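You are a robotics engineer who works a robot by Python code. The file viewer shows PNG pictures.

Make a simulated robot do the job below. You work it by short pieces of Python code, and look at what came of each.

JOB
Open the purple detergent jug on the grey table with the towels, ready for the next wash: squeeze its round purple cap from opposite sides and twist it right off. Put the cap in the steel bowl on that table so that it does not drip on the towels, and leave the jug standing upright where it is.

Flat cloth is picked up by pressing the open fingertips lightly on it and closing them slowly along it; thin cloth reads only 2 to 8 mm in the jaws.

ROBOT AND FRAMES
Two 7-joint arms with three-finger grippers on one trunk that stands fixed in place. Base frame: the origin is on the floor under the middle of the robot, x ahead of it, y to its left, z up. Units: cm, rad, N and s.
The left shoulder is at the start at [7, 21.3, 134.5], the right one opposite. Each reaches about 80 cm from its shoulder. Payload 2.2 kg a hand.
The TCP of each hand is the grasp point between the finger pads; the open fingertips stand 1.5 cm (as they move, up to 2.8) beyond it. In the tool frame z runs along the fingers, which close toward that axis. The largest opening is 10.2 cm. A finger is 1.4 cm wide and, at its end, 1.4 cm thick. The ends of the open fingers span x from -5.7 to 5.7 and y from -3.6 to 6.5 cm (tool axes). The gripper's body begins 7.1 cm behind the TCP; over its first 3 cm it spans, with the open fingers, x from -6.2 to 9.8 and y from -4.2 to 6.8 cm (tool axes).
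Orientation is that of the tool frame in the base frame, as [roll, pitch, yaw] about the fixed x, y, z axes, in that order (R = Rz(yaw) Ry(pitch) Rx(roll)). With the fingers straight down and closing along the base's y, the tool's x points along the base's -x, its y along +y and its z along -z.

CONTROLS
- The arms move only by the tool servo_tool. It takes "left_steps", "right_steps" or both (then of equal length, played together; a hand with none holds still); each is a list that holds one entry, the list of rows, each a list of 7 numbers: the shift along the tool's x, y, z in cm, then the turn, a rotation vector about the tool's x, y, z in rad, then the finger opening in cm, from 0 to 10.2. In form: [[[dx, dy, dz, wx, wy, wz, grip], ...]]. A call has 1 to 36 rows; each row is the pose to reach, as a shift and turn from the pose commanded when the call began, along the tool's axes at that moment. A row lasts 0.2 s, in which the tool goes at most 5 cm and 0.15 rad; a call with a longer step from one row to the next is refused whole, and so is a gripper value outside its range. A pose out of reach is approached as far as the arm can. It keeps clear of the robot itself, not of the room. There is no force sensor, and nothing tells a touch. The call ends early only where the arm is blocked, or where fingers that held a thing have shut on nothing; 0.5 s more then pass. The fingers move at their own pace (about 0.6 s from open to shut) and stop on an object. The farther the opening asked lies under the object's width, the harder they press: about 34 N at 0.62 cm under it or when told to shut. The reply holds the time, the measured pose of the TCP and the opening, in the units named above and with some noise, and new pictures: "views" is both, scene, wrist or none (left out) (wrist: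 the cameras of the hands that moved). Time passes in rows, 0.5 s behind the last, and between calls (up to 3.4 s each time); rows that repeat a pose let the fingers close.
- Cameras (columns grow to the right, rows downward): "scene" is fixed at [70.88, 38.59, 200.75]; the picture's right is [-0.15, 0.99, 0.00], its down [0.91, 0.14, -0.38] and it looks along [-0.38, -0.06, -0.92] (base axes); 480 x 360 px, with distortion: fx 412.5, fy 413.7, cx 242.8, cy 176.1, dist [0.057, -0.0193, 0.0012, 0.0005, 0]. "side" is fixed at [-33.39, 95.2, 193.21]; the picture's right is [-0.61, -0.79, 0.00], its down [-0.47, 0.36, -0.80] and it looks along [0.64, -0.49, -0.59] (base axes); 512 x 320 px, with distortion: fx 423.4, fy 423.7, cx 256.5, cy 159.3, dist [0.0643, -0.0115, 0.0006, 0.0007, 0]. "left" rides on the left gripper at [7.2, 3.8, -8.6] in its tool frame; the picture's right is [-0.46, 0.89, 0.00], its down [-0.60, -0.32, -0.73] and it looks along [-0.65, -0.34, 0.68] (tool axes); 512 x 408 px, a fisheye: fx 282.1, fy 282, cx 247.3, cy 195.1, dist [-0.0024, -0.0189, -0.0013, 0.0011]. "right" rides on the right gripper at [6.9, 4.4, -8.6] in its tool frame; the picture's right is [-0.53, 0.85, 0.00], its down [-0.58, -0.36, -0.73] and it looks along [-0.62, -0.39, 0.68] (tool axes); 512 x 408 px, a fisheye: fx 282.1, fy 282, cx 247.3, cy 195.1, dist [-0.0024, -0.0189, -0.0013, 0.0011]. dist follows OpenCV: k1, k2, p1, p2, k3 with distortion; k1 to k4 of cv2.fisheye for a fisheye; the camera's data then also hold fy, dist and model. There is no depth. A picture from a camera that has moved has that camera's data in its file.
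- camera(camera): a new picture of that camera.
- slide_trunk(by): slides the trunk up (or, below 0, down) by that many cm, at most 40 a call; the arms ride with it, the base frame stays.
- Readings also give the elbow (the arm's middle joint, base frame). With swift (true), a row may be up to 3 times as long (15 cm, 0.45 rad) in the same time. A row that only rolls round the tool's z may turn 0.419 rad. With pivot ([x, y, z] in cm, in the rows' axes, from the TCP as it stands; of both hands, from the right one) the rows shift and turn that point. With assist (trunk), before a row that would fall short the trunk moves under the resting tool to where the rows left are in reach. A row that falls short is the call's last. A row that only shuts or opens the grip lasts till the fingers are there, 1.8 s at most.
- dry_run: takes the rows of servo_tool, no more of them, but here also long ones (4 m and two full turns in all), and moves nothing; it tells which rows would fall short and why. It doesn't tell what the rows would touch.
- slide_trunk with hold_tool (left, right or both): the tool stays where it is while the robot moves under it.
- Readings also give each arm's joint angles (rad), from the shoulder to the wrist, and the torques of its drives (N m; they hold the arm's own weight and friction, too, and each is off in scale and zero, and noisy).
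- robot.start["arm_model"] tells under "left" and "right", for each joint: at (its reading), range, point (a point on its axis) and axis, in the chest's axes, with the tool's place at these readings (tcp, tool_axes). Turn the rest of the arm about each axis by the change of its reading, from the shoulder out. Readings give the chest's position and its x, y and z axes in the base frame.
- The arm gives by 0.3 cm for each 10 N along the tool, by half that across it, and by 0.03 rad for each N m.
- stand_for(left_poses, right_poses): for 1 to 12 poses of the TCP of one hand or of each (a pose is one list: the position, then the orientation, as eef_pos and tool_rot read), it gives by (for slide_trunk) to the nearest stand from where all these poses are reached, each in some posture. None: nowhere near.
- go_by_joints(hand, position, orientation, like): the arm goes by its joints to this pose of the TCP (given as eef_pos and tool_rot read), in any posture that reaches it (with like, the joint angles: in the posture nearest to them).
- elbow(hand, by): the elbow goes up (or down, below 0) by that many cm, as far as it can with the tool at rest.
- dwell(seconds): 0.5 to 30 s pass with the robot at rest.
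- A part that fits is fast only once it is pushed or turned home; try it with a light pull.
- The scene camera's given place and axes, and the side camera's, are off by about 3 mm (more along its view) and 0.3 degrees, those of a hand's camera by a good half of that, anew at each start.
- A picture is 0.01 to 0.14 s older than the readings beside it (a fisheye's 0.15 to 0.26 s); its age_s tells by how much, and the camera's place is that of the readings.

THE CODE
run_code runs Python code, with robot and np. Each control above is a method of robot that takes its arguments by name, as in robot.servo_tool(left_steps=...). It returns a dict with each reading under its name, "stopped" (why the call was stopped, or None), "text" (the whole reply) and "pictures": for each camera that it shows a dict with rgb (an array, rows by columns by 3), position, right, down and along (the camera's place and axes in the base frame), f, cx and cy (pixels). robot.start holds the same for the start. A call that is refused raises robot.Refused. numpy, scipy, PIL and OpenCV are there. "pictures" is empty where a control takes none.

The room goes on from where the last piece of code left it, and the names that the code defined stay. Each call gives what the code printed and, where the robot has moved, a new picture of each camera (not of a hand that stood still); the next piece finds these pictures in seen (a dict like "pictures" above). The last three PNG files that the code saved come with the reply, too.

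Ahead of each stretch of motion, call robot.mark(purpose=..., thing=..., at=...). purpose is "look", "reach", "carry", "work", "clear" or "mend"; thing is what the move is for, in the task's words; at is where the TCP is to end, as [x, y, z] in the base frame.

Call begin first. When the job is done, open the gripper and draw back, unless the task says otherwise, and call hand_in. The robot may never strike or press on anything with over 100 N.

Request:
begin()

```text
The code runs in /workdir/runs/start0.
time: 0.0
left_eef_pos: [29.52, 34.43, 141.45]
left_tool_rot: [-3.14, 0.001, -3.14]
left_gripper_width: 10.0
left_joint angles: [0.251, 2.255, 0.29, 1.895, 2.412, -1.806, 0.447]
left_joint torques: [4.51, 7.88, 4.73, -4.11, 0.01, 0.0, -0.06]
left_elbow: [4.87, 44.31, 154.03]
right_eef_pos: [41.29, 1.21, 137.59]
right_tool_rot: [-3.14, 0.0, 3.14]
right_gripper_width: 9.93
right_joint angles: [2.086, 0.178, -1.417, 1.414, 2.053, -1.868, 1.349]
right_joint torques: [13.51, 1.81, 5.3, -2.09, -0.07, 0.16, -0.12]
right_elbow: [33.13, -23.75, 149.64]
trunk travel left (down, up): [-88.2, 5.8]
chest position: [0.03, 0.1, 134.51]
chest axes: [[1.0, 0.0004, 0.0], [-0.0004, 1.0, 0.0], [0.0, 0.0, 1.0]]
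at 0 s; pictures: scene, right, left, side
```

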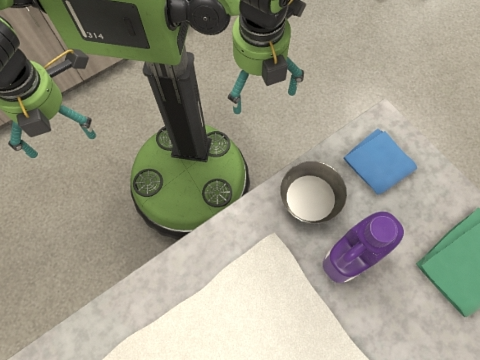

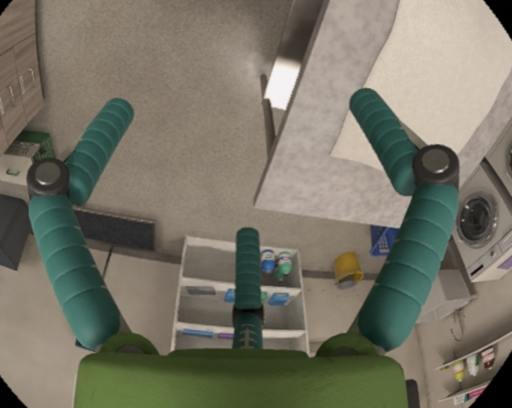

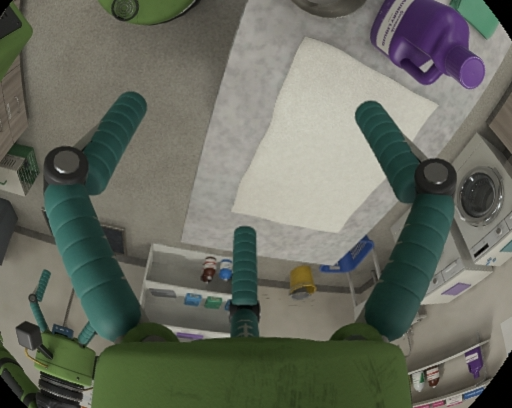

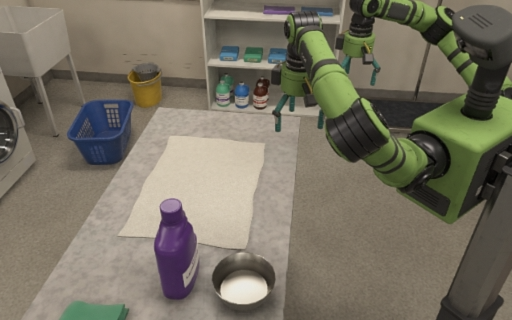

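```python
import numpy as np, cv2, json
from PIL import Image
S=robot.start
print(S.keys())
print(S['text'])
print(json.dumps(S['arm_model'],default=lambda o:np.array(o).tolist()))
for k,p in S['pictures'].items():
    print(k,{a:(b if a!='rgb' else b.shape) for a,b in p.items()})
def save(name,img,box=None,s=4):
    im=Image.fromarray(np.array(img).astype(np.uint8))
    if box: im=im.crop(box)
    im=im.resize((int(im.width*s),int(im.height*s)),Image.BICUBIC); im.save(name)
P=S['pictures']
save('a.png',P['scene']['rgb'],(260,140,440,300),6)
save('b.png',P['side']['rgb'],(130,180,300,320),6)
save('c.png',P['left']['rgb'],(350,0,512,110),6)
```

```text
dict_keys(['stopped', 'text', 'time', 'left_eef_pos', 'left_tool_rot', 'left_gripper_width', 'left_joint angles', 'left_joint torques', 'left_elbow', 'right_eef_pos', 'right_tool_rot', 'right_gripper_width', 'right_joint angles', 'right_joint torques', 'right_elbow', 'trunk travel left (down, up)', 'chest position', 'chest axes', 'pictures', 'arm_model'])
time: 0.0
left_eef_pos: [29.52, 34.43, 141.45]
left_tool_rot: [-3.14, 0.001, -3.14]
left_gripper_width: 10.0
left_joint angles: [0.251, 2.255, 0.29, 1.895, 2.412, -1.806, 0.447]
left_joint torques: [4.51, 7.88, 4.73, -4.11, 0.01, 0.0, -0.06]
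left_elbow: [4.87, 44.31, 154.03]
right_eef_pos: [41.29, 1.21, 137.59]
right_tool_rot: [-3.14, 0.0, 3.14]
right_gripper_width: 9.93
right_joint angles: [2.086, 0.178, -1.417, 1.414, 2.053, -1.868, 1.349]
right_joint torques: [13.51, 1.81, 5.3, -2.09, -0.07, 0.16, -0.12]
right_elbow: [33.13, -23.75, 149.64]
trunk travel left (down, up): [-88.2, 5.8]
chest position: [0.03, 0.1, 134.51]
chest axes: [[1.0, 0.0004, 0.0], [-0.0004, 1.0, 0.0], [0.0, 0.0, 1.0]]
{"left": {"at": [0.25185, 2.25479, 0.29025, 1.89578, 2.41222, -1.80589, 0.4475], "range": [[-1.15192, 2.96706], [-0.40143, 2.56563], [-2.56563, 2.56563], [0.03491, 2.51327], [-2.86234, 2.86234], [-2.00713, 2.00713], [-3.00197, 3.00197]], "point": [[7.0, 14.62, 0.0], [7.0, 21.33, 0.0], [5.58, 28.34, 5.54], [4.76, 44.18, 19.76], [12.94, 42.4, 23.93], [29.55, 34.47, 28.37], [29.56, 34.47, 22.87]], "axis": [[0.0, -1.0, 0.0], [0.9684, 0.0, 0.2492], [0.1575, -0.775, -0.612], [0.4623, 0.6055, -0.6478], [-0.8773, 0.4188, -0.2345], [-0.4308, -0.9024, 0.0], [-0.0014, 0.0006, 1.0]], "slides": [false, false, false, false, false, false, false], "tcp": [29.58, 34.46, 7.02], "tool_axes": [[-1.0, -0.0021, -0.0014], [-0.0021, 1.0, -0.0006], [0.0014, -0.0006, -1.0]]}, "right": {"at": [2.0848, 0.17872, -1.41668, 1.41389, 2.05321, -1.86803, 1.34844], "range": [[-1.15192, 2.96706], [-0.40143, 2.56563], [-2.56563, 2.56563], [0.03491, 2.51327], [-2.86234, 2.86234], [-2.00713, 2.00713], [-3.00197, 3.00197]], "point": [[7.0, -14.62, 0.0], [7.0, -21.33, 0.0], [14.75, -22.93, 4.38], [33.07, -23.89, 15.22], [37.34, -16.53, 19.11], [41.33, 1.13, 24.65], [41.33, 1.13, 19.15]], "axis": [[0.0, -1.0, 0.0], [0.4917, 0.0, -0.8708], [0.8569, -0.1777, 0.4838], [-0.5096, -0.151, 0.8471], [0.2105, 0.9327, 0.2929], [0.9755, -0.2201, 0.0], [0.0, 0.0001, -1.0]],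 "slides": [false, false, false, false, false, false, false], "tcp": [41.33, 1.13, 3.3], "tool_axes": [[-1.0, -0.0003, 0.0], [-0.0003, 1.0, 0.0001], [0.0, 0.0001, -1.0]]}}
scene {'position': array([ 70.88,  38.59, 200.75]), 'right': array([-0.1541,  0.988 ,  0.    ]), 'down': array([ 0.9139,  0.1426, -0.3801]), 'along': array([-0.3756, -0.0586, -0.9249]), 'f': 412.5, 'cx': 242.8, 'cy': 176.1, 'fy': 413.7, 'dist': array([ 0.057 , -0.0193,  0.0012,  0.0005,  0.    ]), 'model': 'radial', 'age_s': 0.084, 'rgb': (360, 480, 3)}
right {'position': array([ 34.47,   5.55, 146.35]), 'right': array([5.328e-01, 8.463e-01, 5.000e-04]), 'down': array([ 0.5783, -0.3646,  0.7299]), 'along': array([ 0.6178, -0.3886, -0.6835]), 'f': 282.1, 'cx': 247.3, 'cy': 195.1, 'fy': 282.0, 'dist': array([-0.0024, -0.0189, -0.0013,  0.0011]), 'model': 'fisheye', 'age_s': 0.222, 'rgb': (408, 512, 3)}
left {'position': array([ 22.37,  38.44, 150.1 ]), 'right': array([ 0.4626,  0.8866, -0.0011]), 'down': array([ 0.6042, -0.3143,  0.7323]), 'along': array([ 0.6489, -0.3394, -0.681 ]), 'f': 282.1, 'cx': 247.3, 'cy': 195.1, 'fy': 282.0, 'dist': array([-0.0024, -0.0189, -0.0013,  0.0011]), 'model': 'fisheye', 'age_s': 0.233, 'rgb': (408, 512, 3)}
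side {'position': array([-33.39,  95.2 , 193.21]), 'right': array([-0.6089, -0.7933,  0.    ]), 'down': array([-0.4714,  0.3618, -0.8043]), 'along': array([ 0.6381, -0.4897, -0.5942]), 'f': 423.4, 'cx': 256.5, 'cy': 159.3, 'fy': 423.7, 'dist': array([ 0.0643, -0.0115,  0.0006,  0.0007,  0.    ]), 'model': 'radial', 'age_s': 0.084, 'rgb': (320, 512, 3)}
at 0 s; pictures: a.png, b.png, c.png
```

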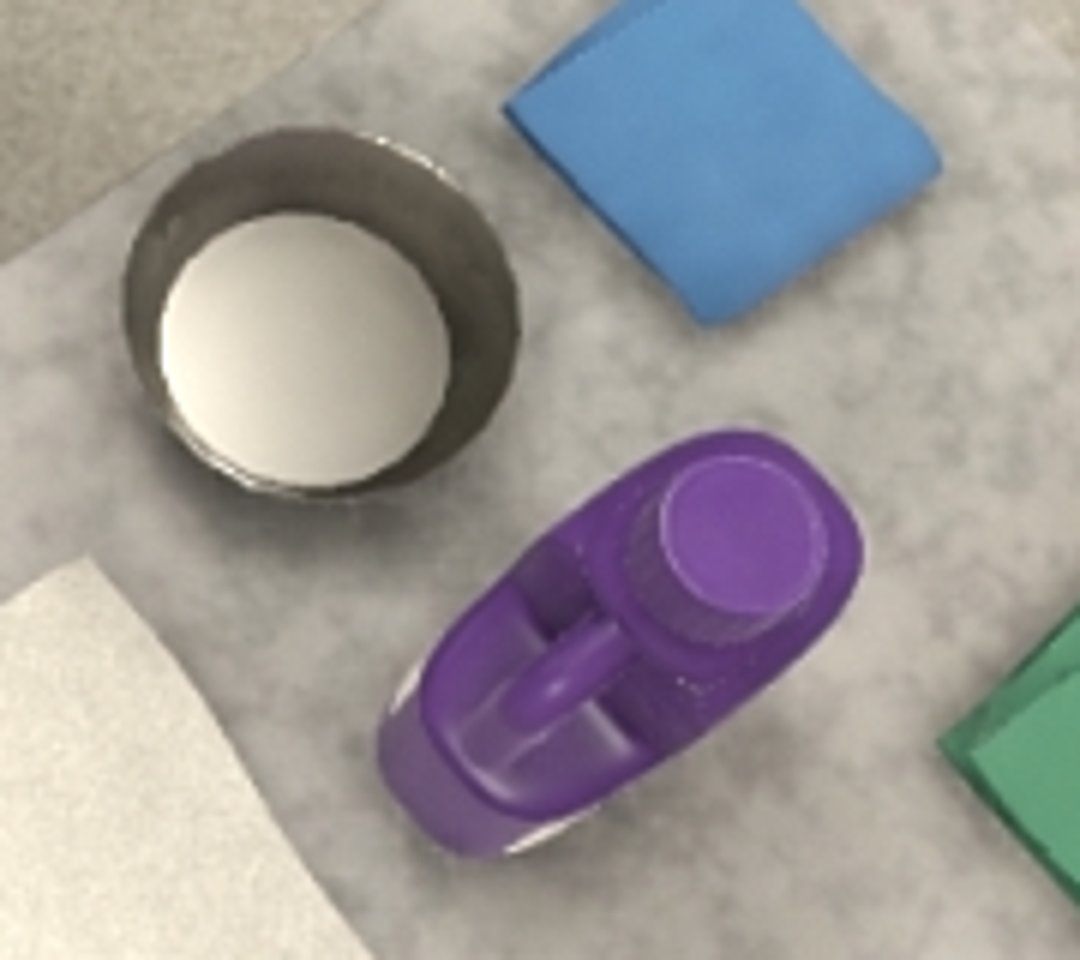

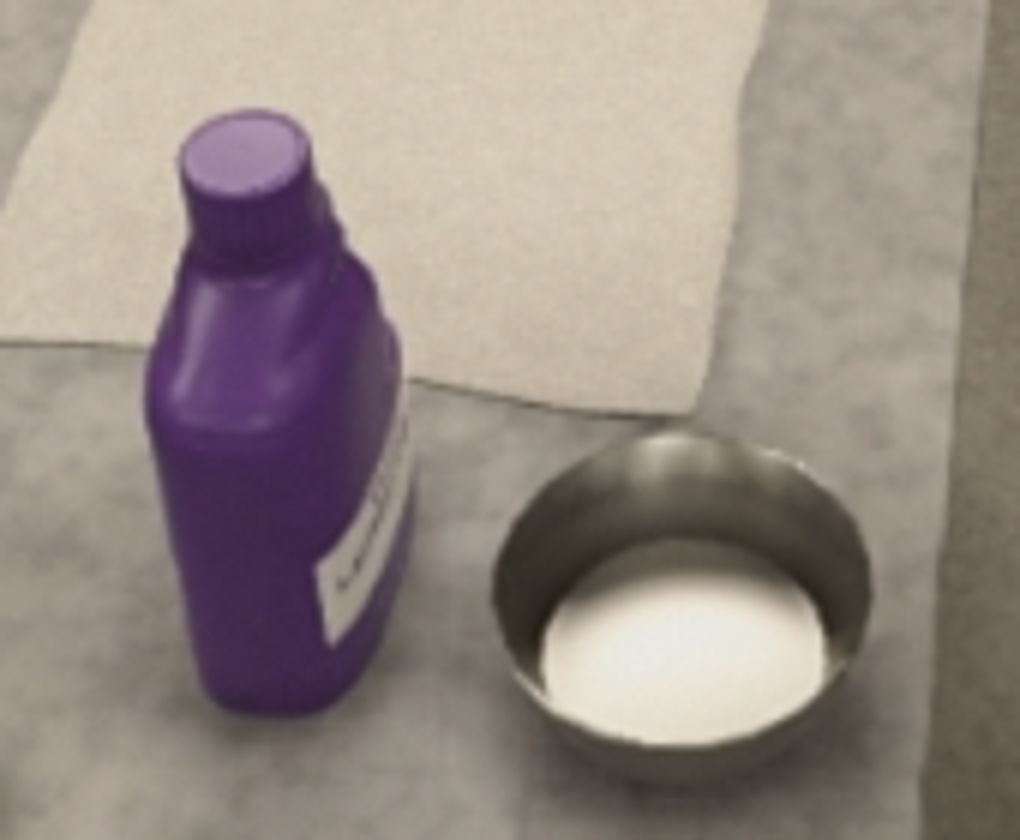

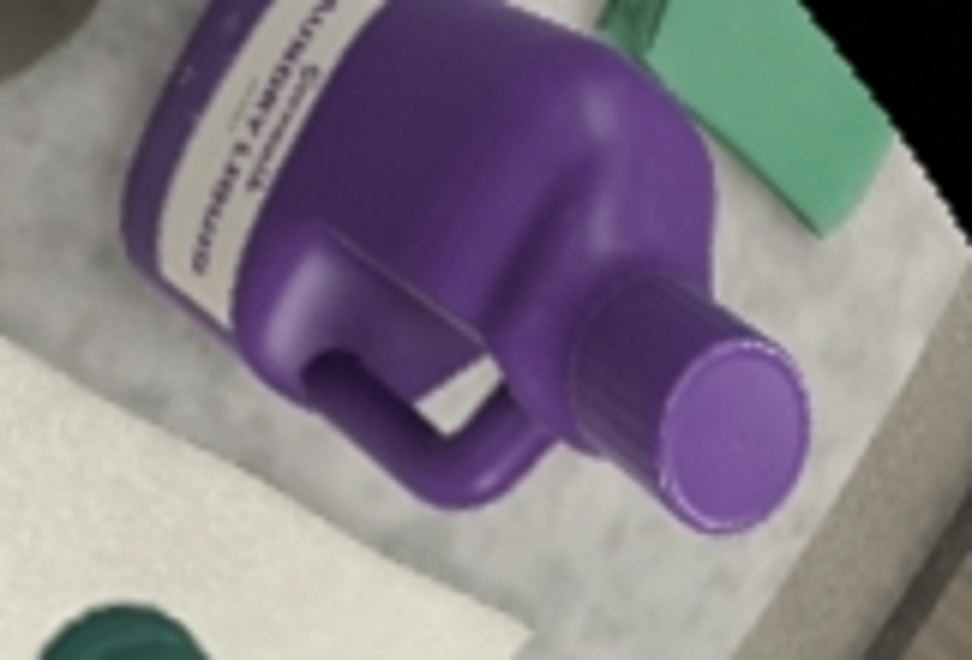

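```python
from scipy.spatial.transform import Rotation as Rot
from scipy.optimize import least_squares
def Kof(p): return np.array([[p['f'],0,p['cx']],[0,p['fy'],p['cy']],[0,0,1.]])
def Rof(p): return np.array([p['right'],p['down'],p['along']],float)
def ray(p,uv):
    uv=np.array(uv,float).reshape(-1,1,2)
    if p['model']=='fisheye': n=cv2.fisheye.undistortPoints(uv,Kof(p),np.array(p['dist']))
    else: n=cv2.undistortPoints(uv,Kof(p),np.array(p['dist']))
    n=n.reshape(-1,2); d=np.c_[n,np.ones(len(n))]@Rof(p)
    d/=np.linalg.norm(d,axis=1)[:,None]
    return d if len(d)>1 else d[0]
def proj(p,X):
    X=np.array(X,float).reshape(-1,3); c=(X-p['position'])@Rof(p).T
    if p['model']=='fisheye':
        r=np.hypot(c[:,0],c[:,1]); th=np.arctan2(r,c[:,2]); k=p['dist']
        td=th*(1+k[0]*th**2+k[1]*th**4+k[2]*th**6+k[3]*th**8)
        u=np.c_[p['f']*td*c[:,0]/r+p['cx'],p['fy']*td*c[:,1]/r+p['cy']]
    else: u=cv2.projectPoints(c.reshape(-1,1,3),np.zeros(3),np.zeros(3),Kof(p),np.array(p['dist']))[0].reshape(-1,2)
    return u
def tri(obs):
    A=np.zeros((3,3));b=np.zeros(3)
    for p,uv in obs:
        d=ray(p,uv);M=np.eye(3)-np.outer(d,d);A+=M;b+=M@p['position']
    X=np.linalg.solve(A,b)
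    return X.round(2),[np.round(proj(p,X)[0]-uv,1) for p,uv in obs]
def onz(p,uv,z):
    d=ray(p,uv); d=np.atleast_2d(d); X=p['position']+d*((z-p['position'][2])/d[:,2])[:,None]
    return X if len(X)>1 else X[0]
a=lambda x,y:(260+x/6-.5,140+y/6-.5)
b=lambda x,y:(130+x/6-.5,180+y/6-.5)
c=lambda x,y:(350+x/6-.5,0+y/6-.5)
sc,sd,lf=P['scene'],P['side'],P['left']
print('cap top',tri([(sc,a(744,534)),(sd,b(246,153)),(lf,c(735,437))]))
print('cap top',tri([(sc,a(744,534)),(sd,b(246,153))]))
print('bowl rim',tri([(sc,a(322,314)),(sd,b(683,589))]))
print('bowl bottom',tri([(sc,a(305,349)),(sd,b(683,655))]))
print('towel corner',tri([(sc,a(88,557)),(sd,b(692,414)),(lf,(306,38))]))
print('towel corner far',tri([(sd,(265,142)),(lf,(232,209)),(P['right'],(331,155))]))
print('towel corner 3',tri([(sd,(122,235)),(lf,(438,105))]))
print('table corner',tri([(sd,(301,114)),(lf,(183,245)),(P['right'],(254,206))]))
print('green corner',tri([(sc,a(938,742)),(sd,(127,305))]))
save('a.png',sc['rgb'],None,2.5);save('b.png',sd['rgb'],None,2.5);save('c.png',lf['rgb'],None,2.5)
```

```text
cap top (array([ 44.56,  63.26, 118.44]), [array([-0.9,  0.7]), array([0.4, 0.1]), array([ 1.6, -0.3])])
cap top (array([ 44.46,  63.4 , 118.64]), [array([0.1, 0. ]), array([ 0., -0.])])
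bowl rim (array([29.63, 51.51, 95.23]), [array([-0., -0.]), array([-0., -0.])])
bowl bottom (array([29.64, 51.53, 90.36]), [array([0.2, 0.1]), array([ 0.2, -0.1])])
towel corner (array([41.42, 42.42, 90.8 ]), [array([-0.8,  0.6]), array([ 0. , -0.7]), array([ 0.7, -1.7])])
towel corner far (array([83.81,  0.48, 90.36]), [array([0.3, 1.5]), array([-0.3,  2.1]), array([ 0.6, -0.1])])
towel corner 3 (array([70.4 , 70.88, 91.11]), [array([-0.4, -0.6]), array([-0.4, -0.7])])
table corner (array([ 90.85, -26.51,  91.49]), [array([-0.,  1.]), array([-2.2, -1.3]), array([2.9, 3.2])])
green corner (array([43.88, 80.11, 91.79]), [array([1. , 0.5]), array([ 1. , -0.1])])
at 0 s; pictures: a.png, b.png, c.png
```

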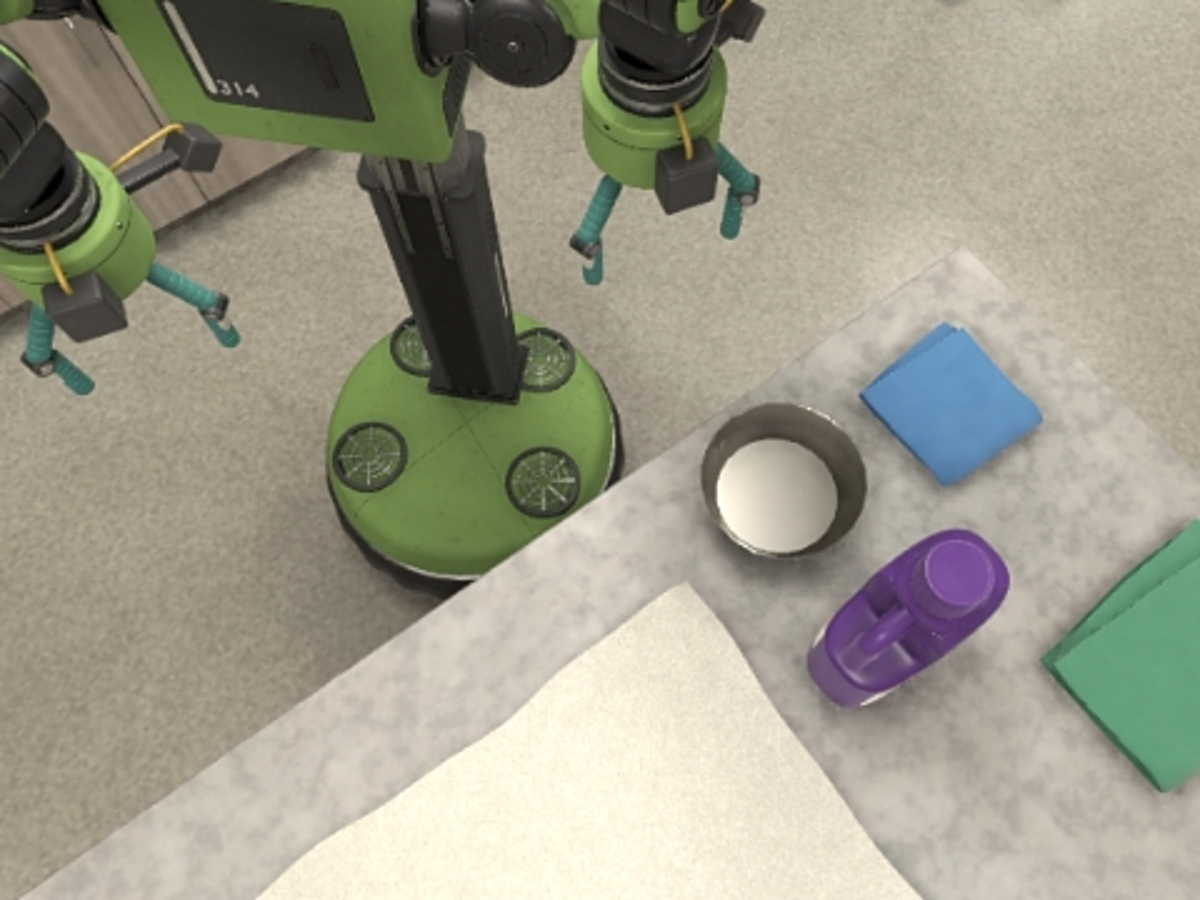

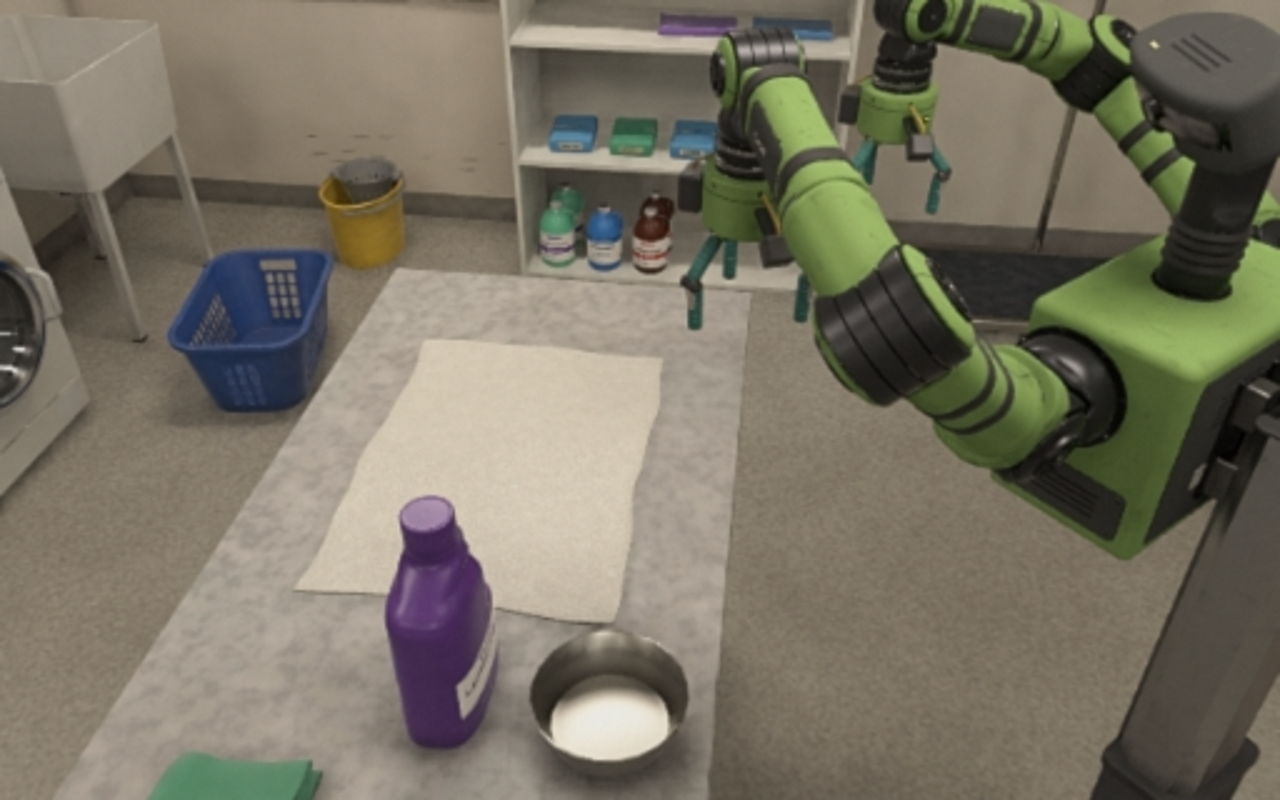

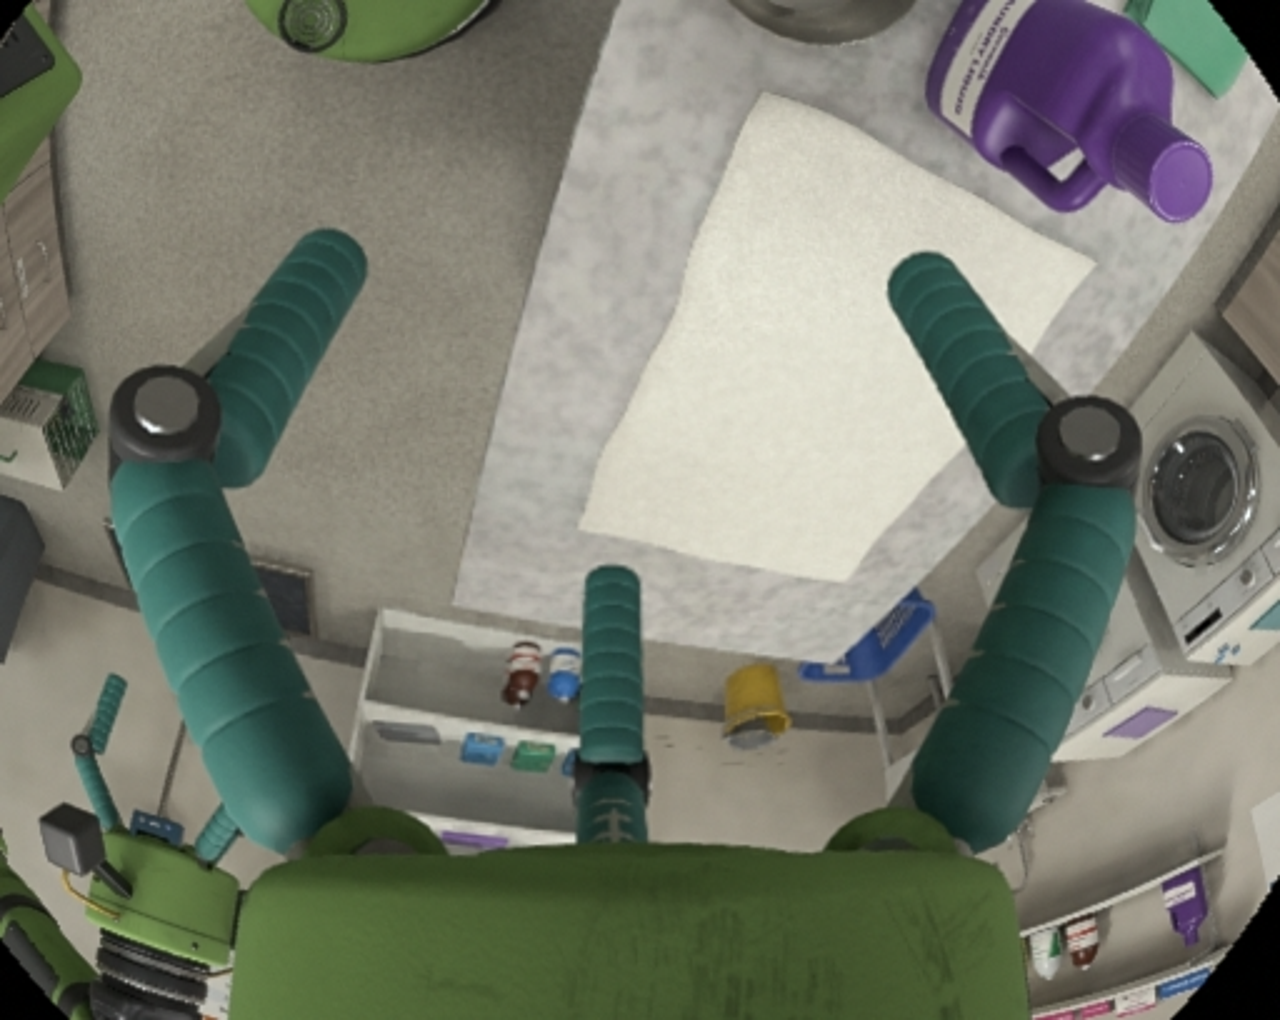

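```python
def avg(cam,n=8):
    ps=[robot.camera(camera=cam) for i in range(n)]
    p=dict(ps[-1]['pictures'][cam]); p['rgb']=np.mean([q['pictures'][cam]['rgb'].astype(float) for q in ps],0)
    for k in ['position','right','down','along']: p[k]=np.mean([q['pictures'][cam][k] for q in ps],0)
    p['t']=ps[-1].get('time')
    return p
A0={k:avg(k,6) for k in ['scene','side','left']}
print([A0[k]['t'] for k in A0])
def gam(im,g=0.6): return 255*(np.clip(im,0,255)/255)**g
save('a.png',gam(A0['scene']['rgb']),(315,200,415,290),10)
save('b.png',gam(A0['side']['rgb']),(135,190,225,305),9)
save('c.png',gam(A0['left']['rgb']),(360,0,500,100),8)
```

```text
[None, None, None]
at 0 s; pictures: a.png, b.png, c.png
```

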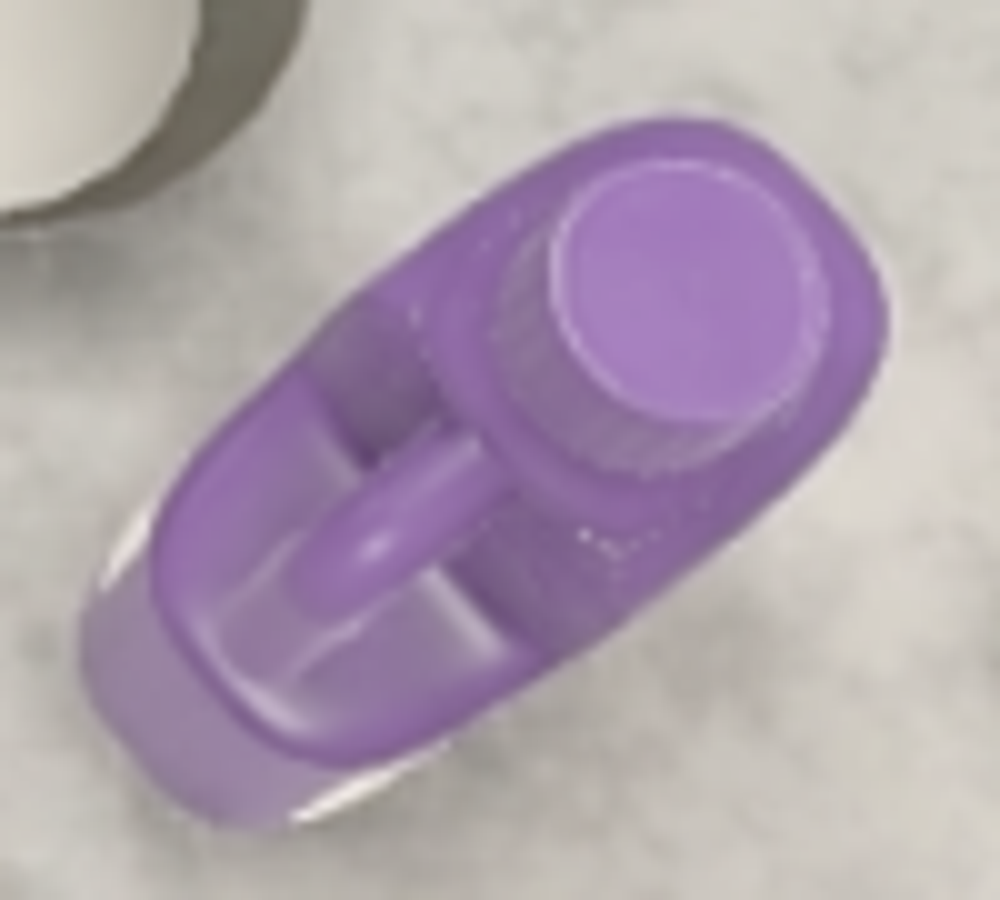

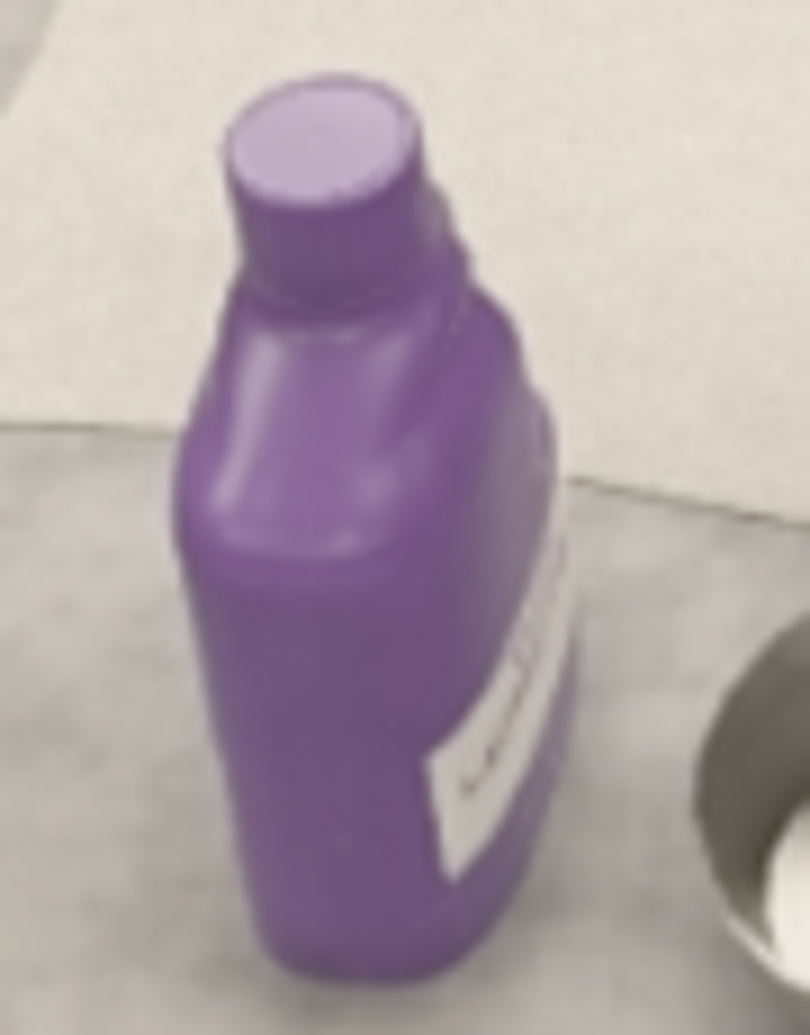

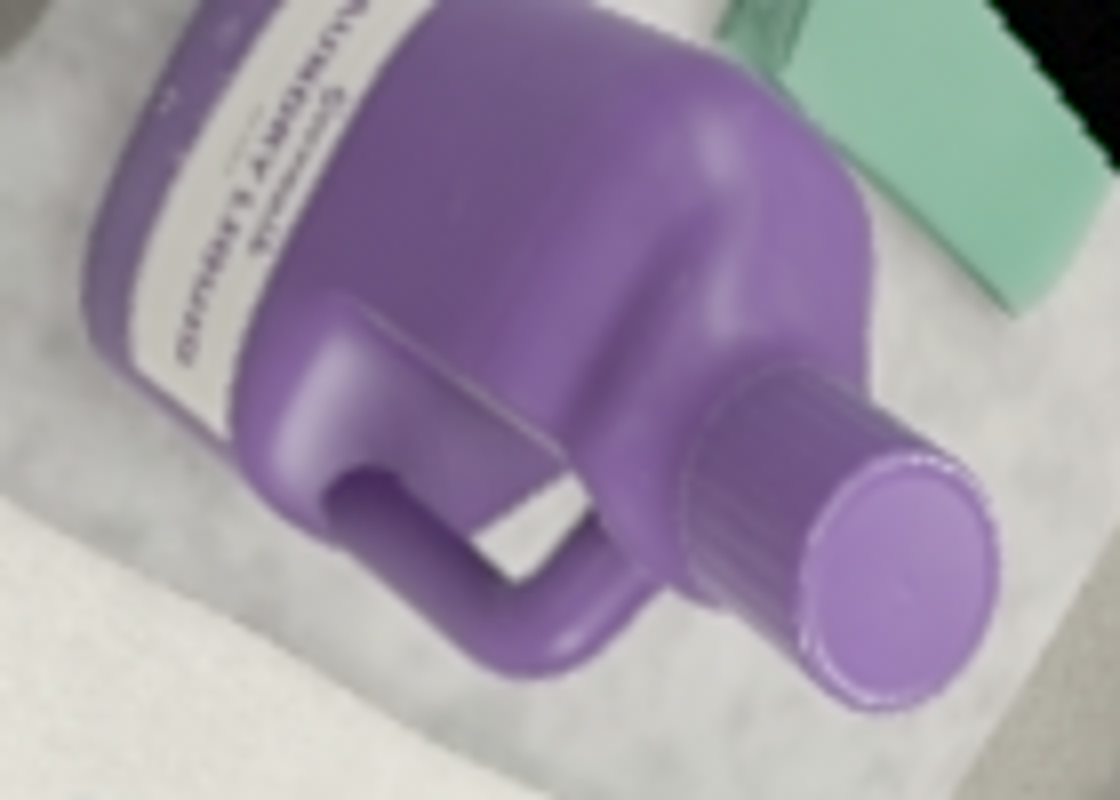

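```python
from PIL import ImageDraw
sc,sd,lf=A0['scene'],A0['side'],A0['left']
a=lambda x,y:(315+x/10-.5,200+y/10-.5)
b=lambda x,y:(135+x/9-.5,190+y/9-.5)
c=lambda x,y:(360+x/8-.5,0+y/8-.5)
print('cap',tri([(sc,a(690,291)),(sd,b(322,141))]),tri([(sc,a(690,291)),(sd,b(322,141)),(lf,c(898,583))]))
print('handle knee',tri([(sc,a(365,545)),(lf,c(535,635))]))
print('label corner',tri([(sc,a(150,505)),(lf,c(228,440))]))
def circ(cn,r,z,n=60):
    t=np.linspace(0,2*np.pi,n); return np.c_[cn[0]+r*np.cos(t),cn[1]+r*np.sin(t),np.full(n,z)]
def sup(cn,A,B,yaw,z,e=3,n=80):
    t=np.linspace(0,2*np.pi,n); x=A*np.sign(np.cos(t))*abs(np.cos(t))**(2/e); y=B*np.sign(np.sin(t))*abs(np.sin(t))**(2/e)
    return np.c_[cn[0]+x*np.cos(yaw)-y*np.sin(yaw),cn[1]+x*np.sin(yaw)+y*np.cos(yaw),np.full(n,z)]
def over(name,p,curves,box,s,g=0.6):
    im=Image.fromarray(gam(p['rgb'],g).astype(np.uint8)).crop(box); im=im.resize((int(im.width*s),int(im.height*s)),Image.BICUBIC)
    d=ImageDraw.Draw(im)
    for i,C in enumerate(curves):
        u=(proj(p,C)+.5-np.array(box[:2]))*s
        d.line([tuple(q) for q in u],fill=['red','yellow','cyan','lime','orange','blue'][i%6],width=1)
    im.save(name)
cap=np.array([44.5,63.35,118.6]); yj=np.radians(-35); uj=np.array([np.cos(yj),np.sin(yj)])
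jc=cap[:2]+1.6*uj
cur=[circ(cap,2.85,118.5),circ(cap,2.9,113.7),sup(jc,7.8,4.4,yj,90.6),sup(jc,7.8,4.4,yj,100),sup(jc,7.8,4.4,yj,108)]
over('a.png',sc,cur,(315,200,415,290),10);over('b.png',sd,cur,(135,190,225,305),9);over('c.png',lf,cur,(360,0,500,100),8)
M=S['arm_model']
for h in M:
    pts=np.array(M[h]['point']); print(h,np.linalg.norm(pts[3]-pts[1]),np.linalg.norm(pts[5]-pts[3]),np.linalg.norm(np.array(M[h]['tcp'])-pts[5]))
o=sup(jc,7.8,4.4,yj,100); print('nearest to right shoulder',np.linalg.norm(o[:,:2]-[7,-21.3],axis=1).min())
```

```text
cap (array([ 44.48,  63.43, 118.59]), [array([0.2, 0.1]), array([ 0.1, -0. ])]) (array([ 44.59,  63.29, 118.38]), [array([-0.9,  0.8]), array([0.5, 0.1]), array([ 1.7, -0.4])])
handle knee (array([ 48.74,  58.78, 110.3 ]), [array([-1.4,  0.2]), array([ 1.4, -0.6])])
label corner (array([ 46.5 ,  55.53, 101.76]), [array([-1.5,  0.1]), array([ 1.6, -0.7])])
left 30.291875148296782 27.981427769147164 21.350023419190904
right 30.295988183256213 27.98486912601165 21.349999999999998
nearest to right shoulder 87.5174881918813
at 0 s; pictures: a.png, b.png, c.png
```

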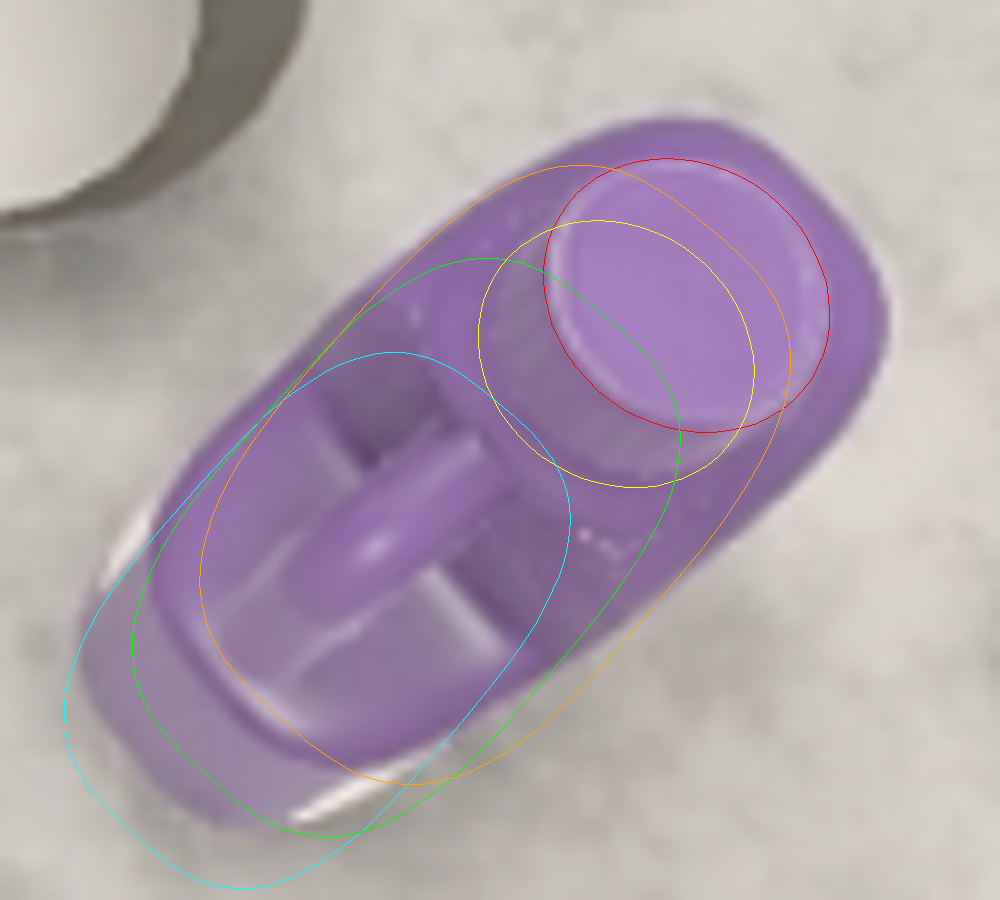

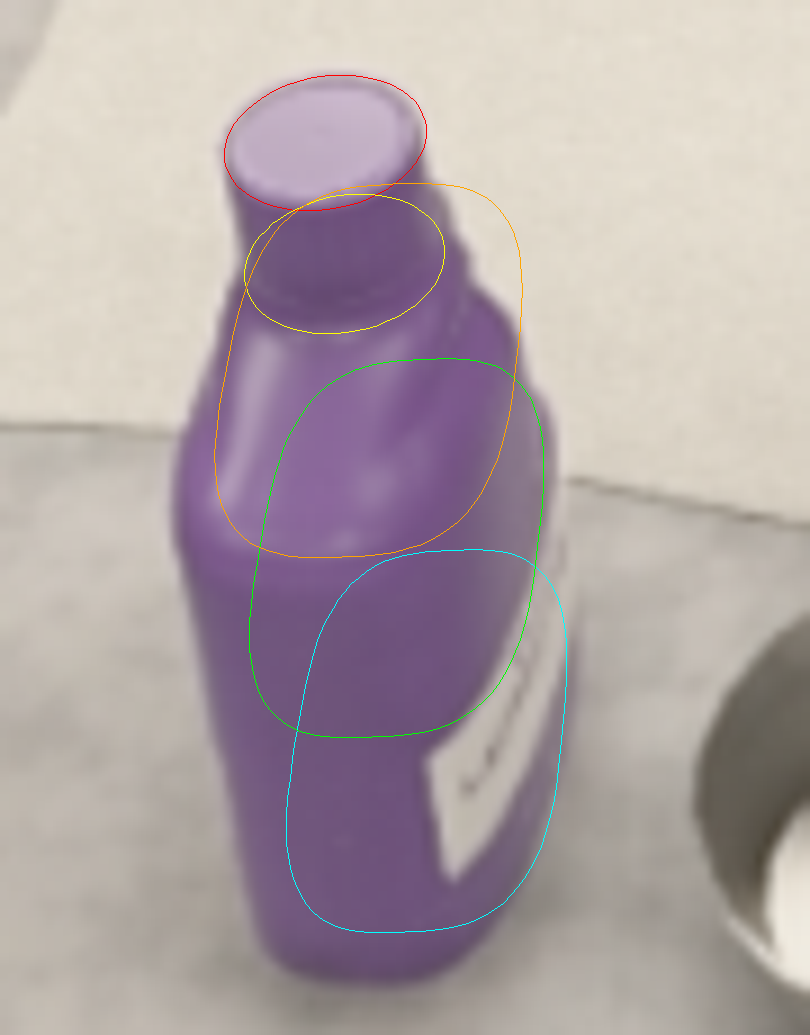

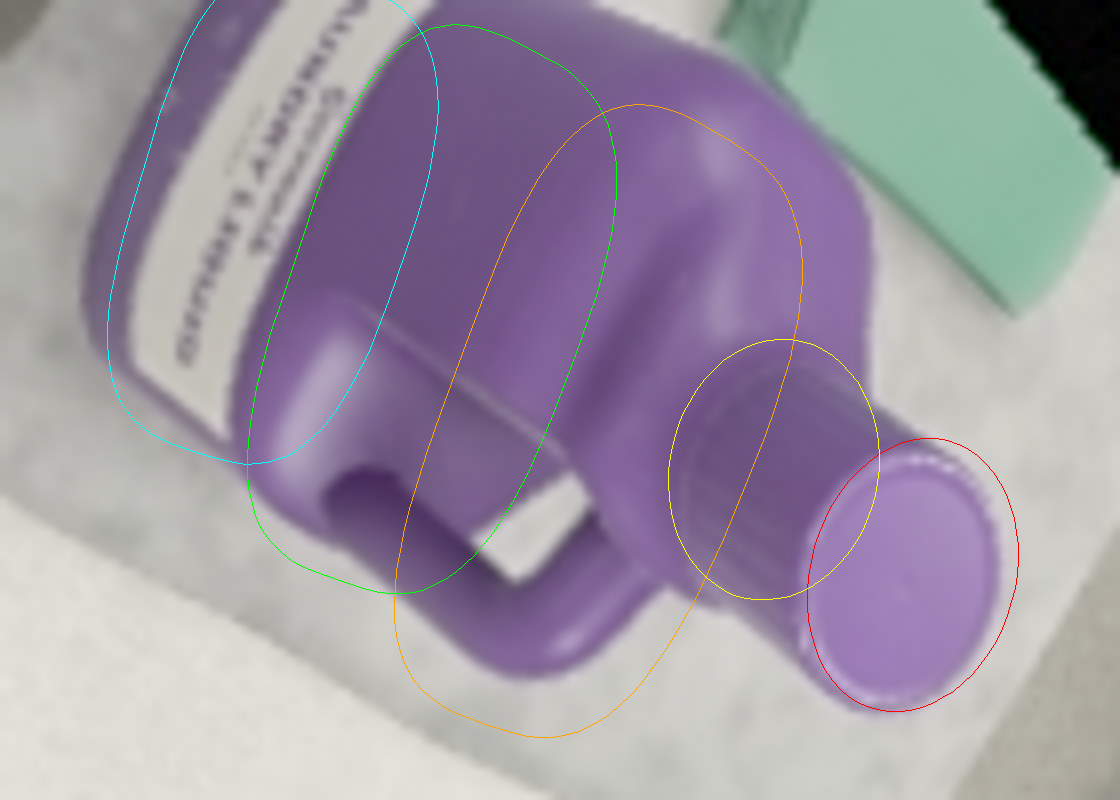

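```python
def fk(h,q,chest=np.array([0,0,134.5])):
    m=M[h]; R=np.eye(3); t=np.zeros(3); pts=[]
    for i in range(7):
        ax=np.array(m['axis'][i]); ax=ax/np.linalg.norm(ax); p=np.array(m['point'][i])
        Ri=Rot.from_rotvec(ax*(q[i]-m['at'][i])).as_matrix()
        pts.append(R@p+t+chest)
        t=t+R@(p-Ri@p); R=R@Ri
    return R@np.array(m['tcp'])+t+chest, R@np.array(m['tool_axes']).T, np.array(pts)
def ik(h,pos,Rt,q0,chest=np.array([0,0,134.5]),w=0.02):
    rg=np.array(M[h]['range'])
    def f(q):
        p,R,_=fk(h,q,chest); return np.r_[p-pos,30*Rot.from_matrix(R@Rt.T).as_rotvec(),w*(q-q0)]
    r=least_squares(f,np.clip(q0,rg[:,0]+1e-3,rg[:,1]-1e-3),bounds=(rg[:,0],rg[:,1])); return r.x,np.linalg.norm(r.fun[:6])
def Rdown(psi): return Rot.from_euler('z',psi).as_matrix()@np.diag([-1.,1,-1])
def rows_for(p0,R0,poses):
    return [list(map(float,np.r_[R0.T@(np.array(p)-p0),Rot.from_matrix(R0.T@R).as_rotvec(),g])) for p,R,g in poses]
def ease(n,a=0.25):
    t=np.linspace(0,1,1001); v=np.minimum(1,np.minimum(t,1-t)/a); s=np.cumsum(v); s/=s[-1]
    return np.interp(np.arange(1,n+1)/n,t,s)
def bez(ps,s):
    ps=[np.array(p,float) for p in ps]
    while len(ps)>1: ps=[(1-s)*x+s*y for x,y in zip(ps[:-1],ps[1:])]
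    return ps[0]
cp=np.array(S['left_eef_pos']); cR=Rdown(0)
psi0=-2.1
hov=np.array([44.5,63.35,124.0])
path=[(bez([cp,[40,54,131],hov],s),Rdown(psi0*s),10.0) for s in ease(20)]
q=np.array(S['left_joint angles'])
for p,R,g in path:
    q,e=ik('left',p,R,q)
print(q.round(2),e,fk('left',q)[2][3])
q2,e=ik('left',[44.5,63.35,117.4],Rdown(psi0),q);print(q2.round(2),e)
rows=rows_for(cp,cR,path+[([44.5,63.35,120.5],Rdown(psi0),10),([44.5,63.35,117.4],Rdown(psi0),10)])
print(robot.dry_run(left_steps=[rows])['text'])
print(robot.stand_for(left_poses=[list(hov)+list(Rot.from_matrix(Rdown(psi0)).as_euler('xyz'))])['text'])
for ps in [-2.3,-2.5,-2.7]:
    pth=[(bez([cp,[40,54,131],hov],s),Rdown(ps*s),10.0) for s in ease(24)]
    print(ps,robot.dry_run(left_steps=[rows_for(cp,cR,pth+[([44.5,63.35,117.4],Rdown(ps),10)])])['text'])
```

```text
[-0.96  2.15  0.56  0.55  2.14 -1.61 -2.69] 4.723507626757663e-06 [ 22.87913886  45.77682828 142.73426041]
[-1.03  2.07  0.56  0.7   2.14 -1.45 -2.64] 1.3276202851501697e-05
every row is in reach
by: None
-2.3 every row is in reach
-2.5 every row is in reach
-2.7 left hand would fall short: row 21, 22, 23, 24, 25 (row 21: joint 7 at its end (1 is at the shoulder); short by 0.4 cm and 0.035 rad; another posture of the arm reaches the last pose; with assist the robot looks for a place from which the rows are in reach)
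at 0 s; pictures: scene, side
```

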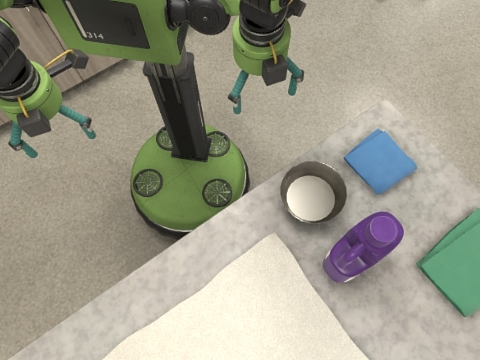

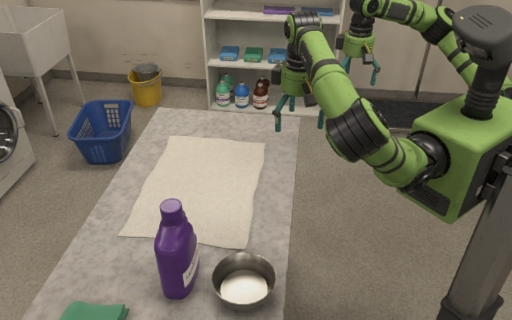

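```python
psi0=-2.35
hov=np.array([44.5,63.35,123.5])
st={'p':np.array(S['left_eef_pos']),'R':Rdown(0)}
log=[]
def go(path,views='none',**kw):
    rows=rows_for(st['p'],st['R'],path)
    r=robot.servo_tool(left_steps=[rows],views=views,**kw)
    st['p']=np.array(path[-1][0],float); st['R']=path[-1][1]
    log.append(r)
    print('stopped:',r['stopped']); print('\n'.join(l for l in r['text'].split('\n') if not l.startswith('right') and not l.startswith('chest axes')))
    return r
path=[(bez([cp,[41,56,131],hov],s),Rdown(psi0*s),10.0-1.5*s) for s in ease(22,0.22)]
robot.mark(purpose='reach',thing='purple cap of the detergent jug',at=[44.5,63.35,117.4])
r=go(path)
A1={k:avg(k,4) for k in ['scene','side','left']}
cur=[circ(cap,2.78,118.5),circ(cap,2.8,114.3)]
over('a.png',A1['left'],cur,(0,0,512,408),2.5,0.8);over('b.png',A1['side'],cur,(110,130,250,305),6)
```

```text
stopped: None
time: 4.8
left_eef_pos: [44.58, 63.51, 123.77]
left_tool_rot: [3.141, 0.0, 0.797]
left_gripper_width: 8.19
left_joint angles: [-0.963, 2.143, 0.576, 0.559, 2.126, -1.606, -2.937]
left_joint torques: [12.15, 8.74, 3.75, -3.29, 0.08, 0.04, -0.1]
left_elbow: [22.74, 45.63, 142.66]
left joints allow a turn about the tool's z of: [0.0, -6.109]
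trunk travel left (down, up): [-88.2, 5.8]
chest position: [0.04, 0.1, 134.5]
at 5 s; pictures: scene, left, side, a.png, b.png
```

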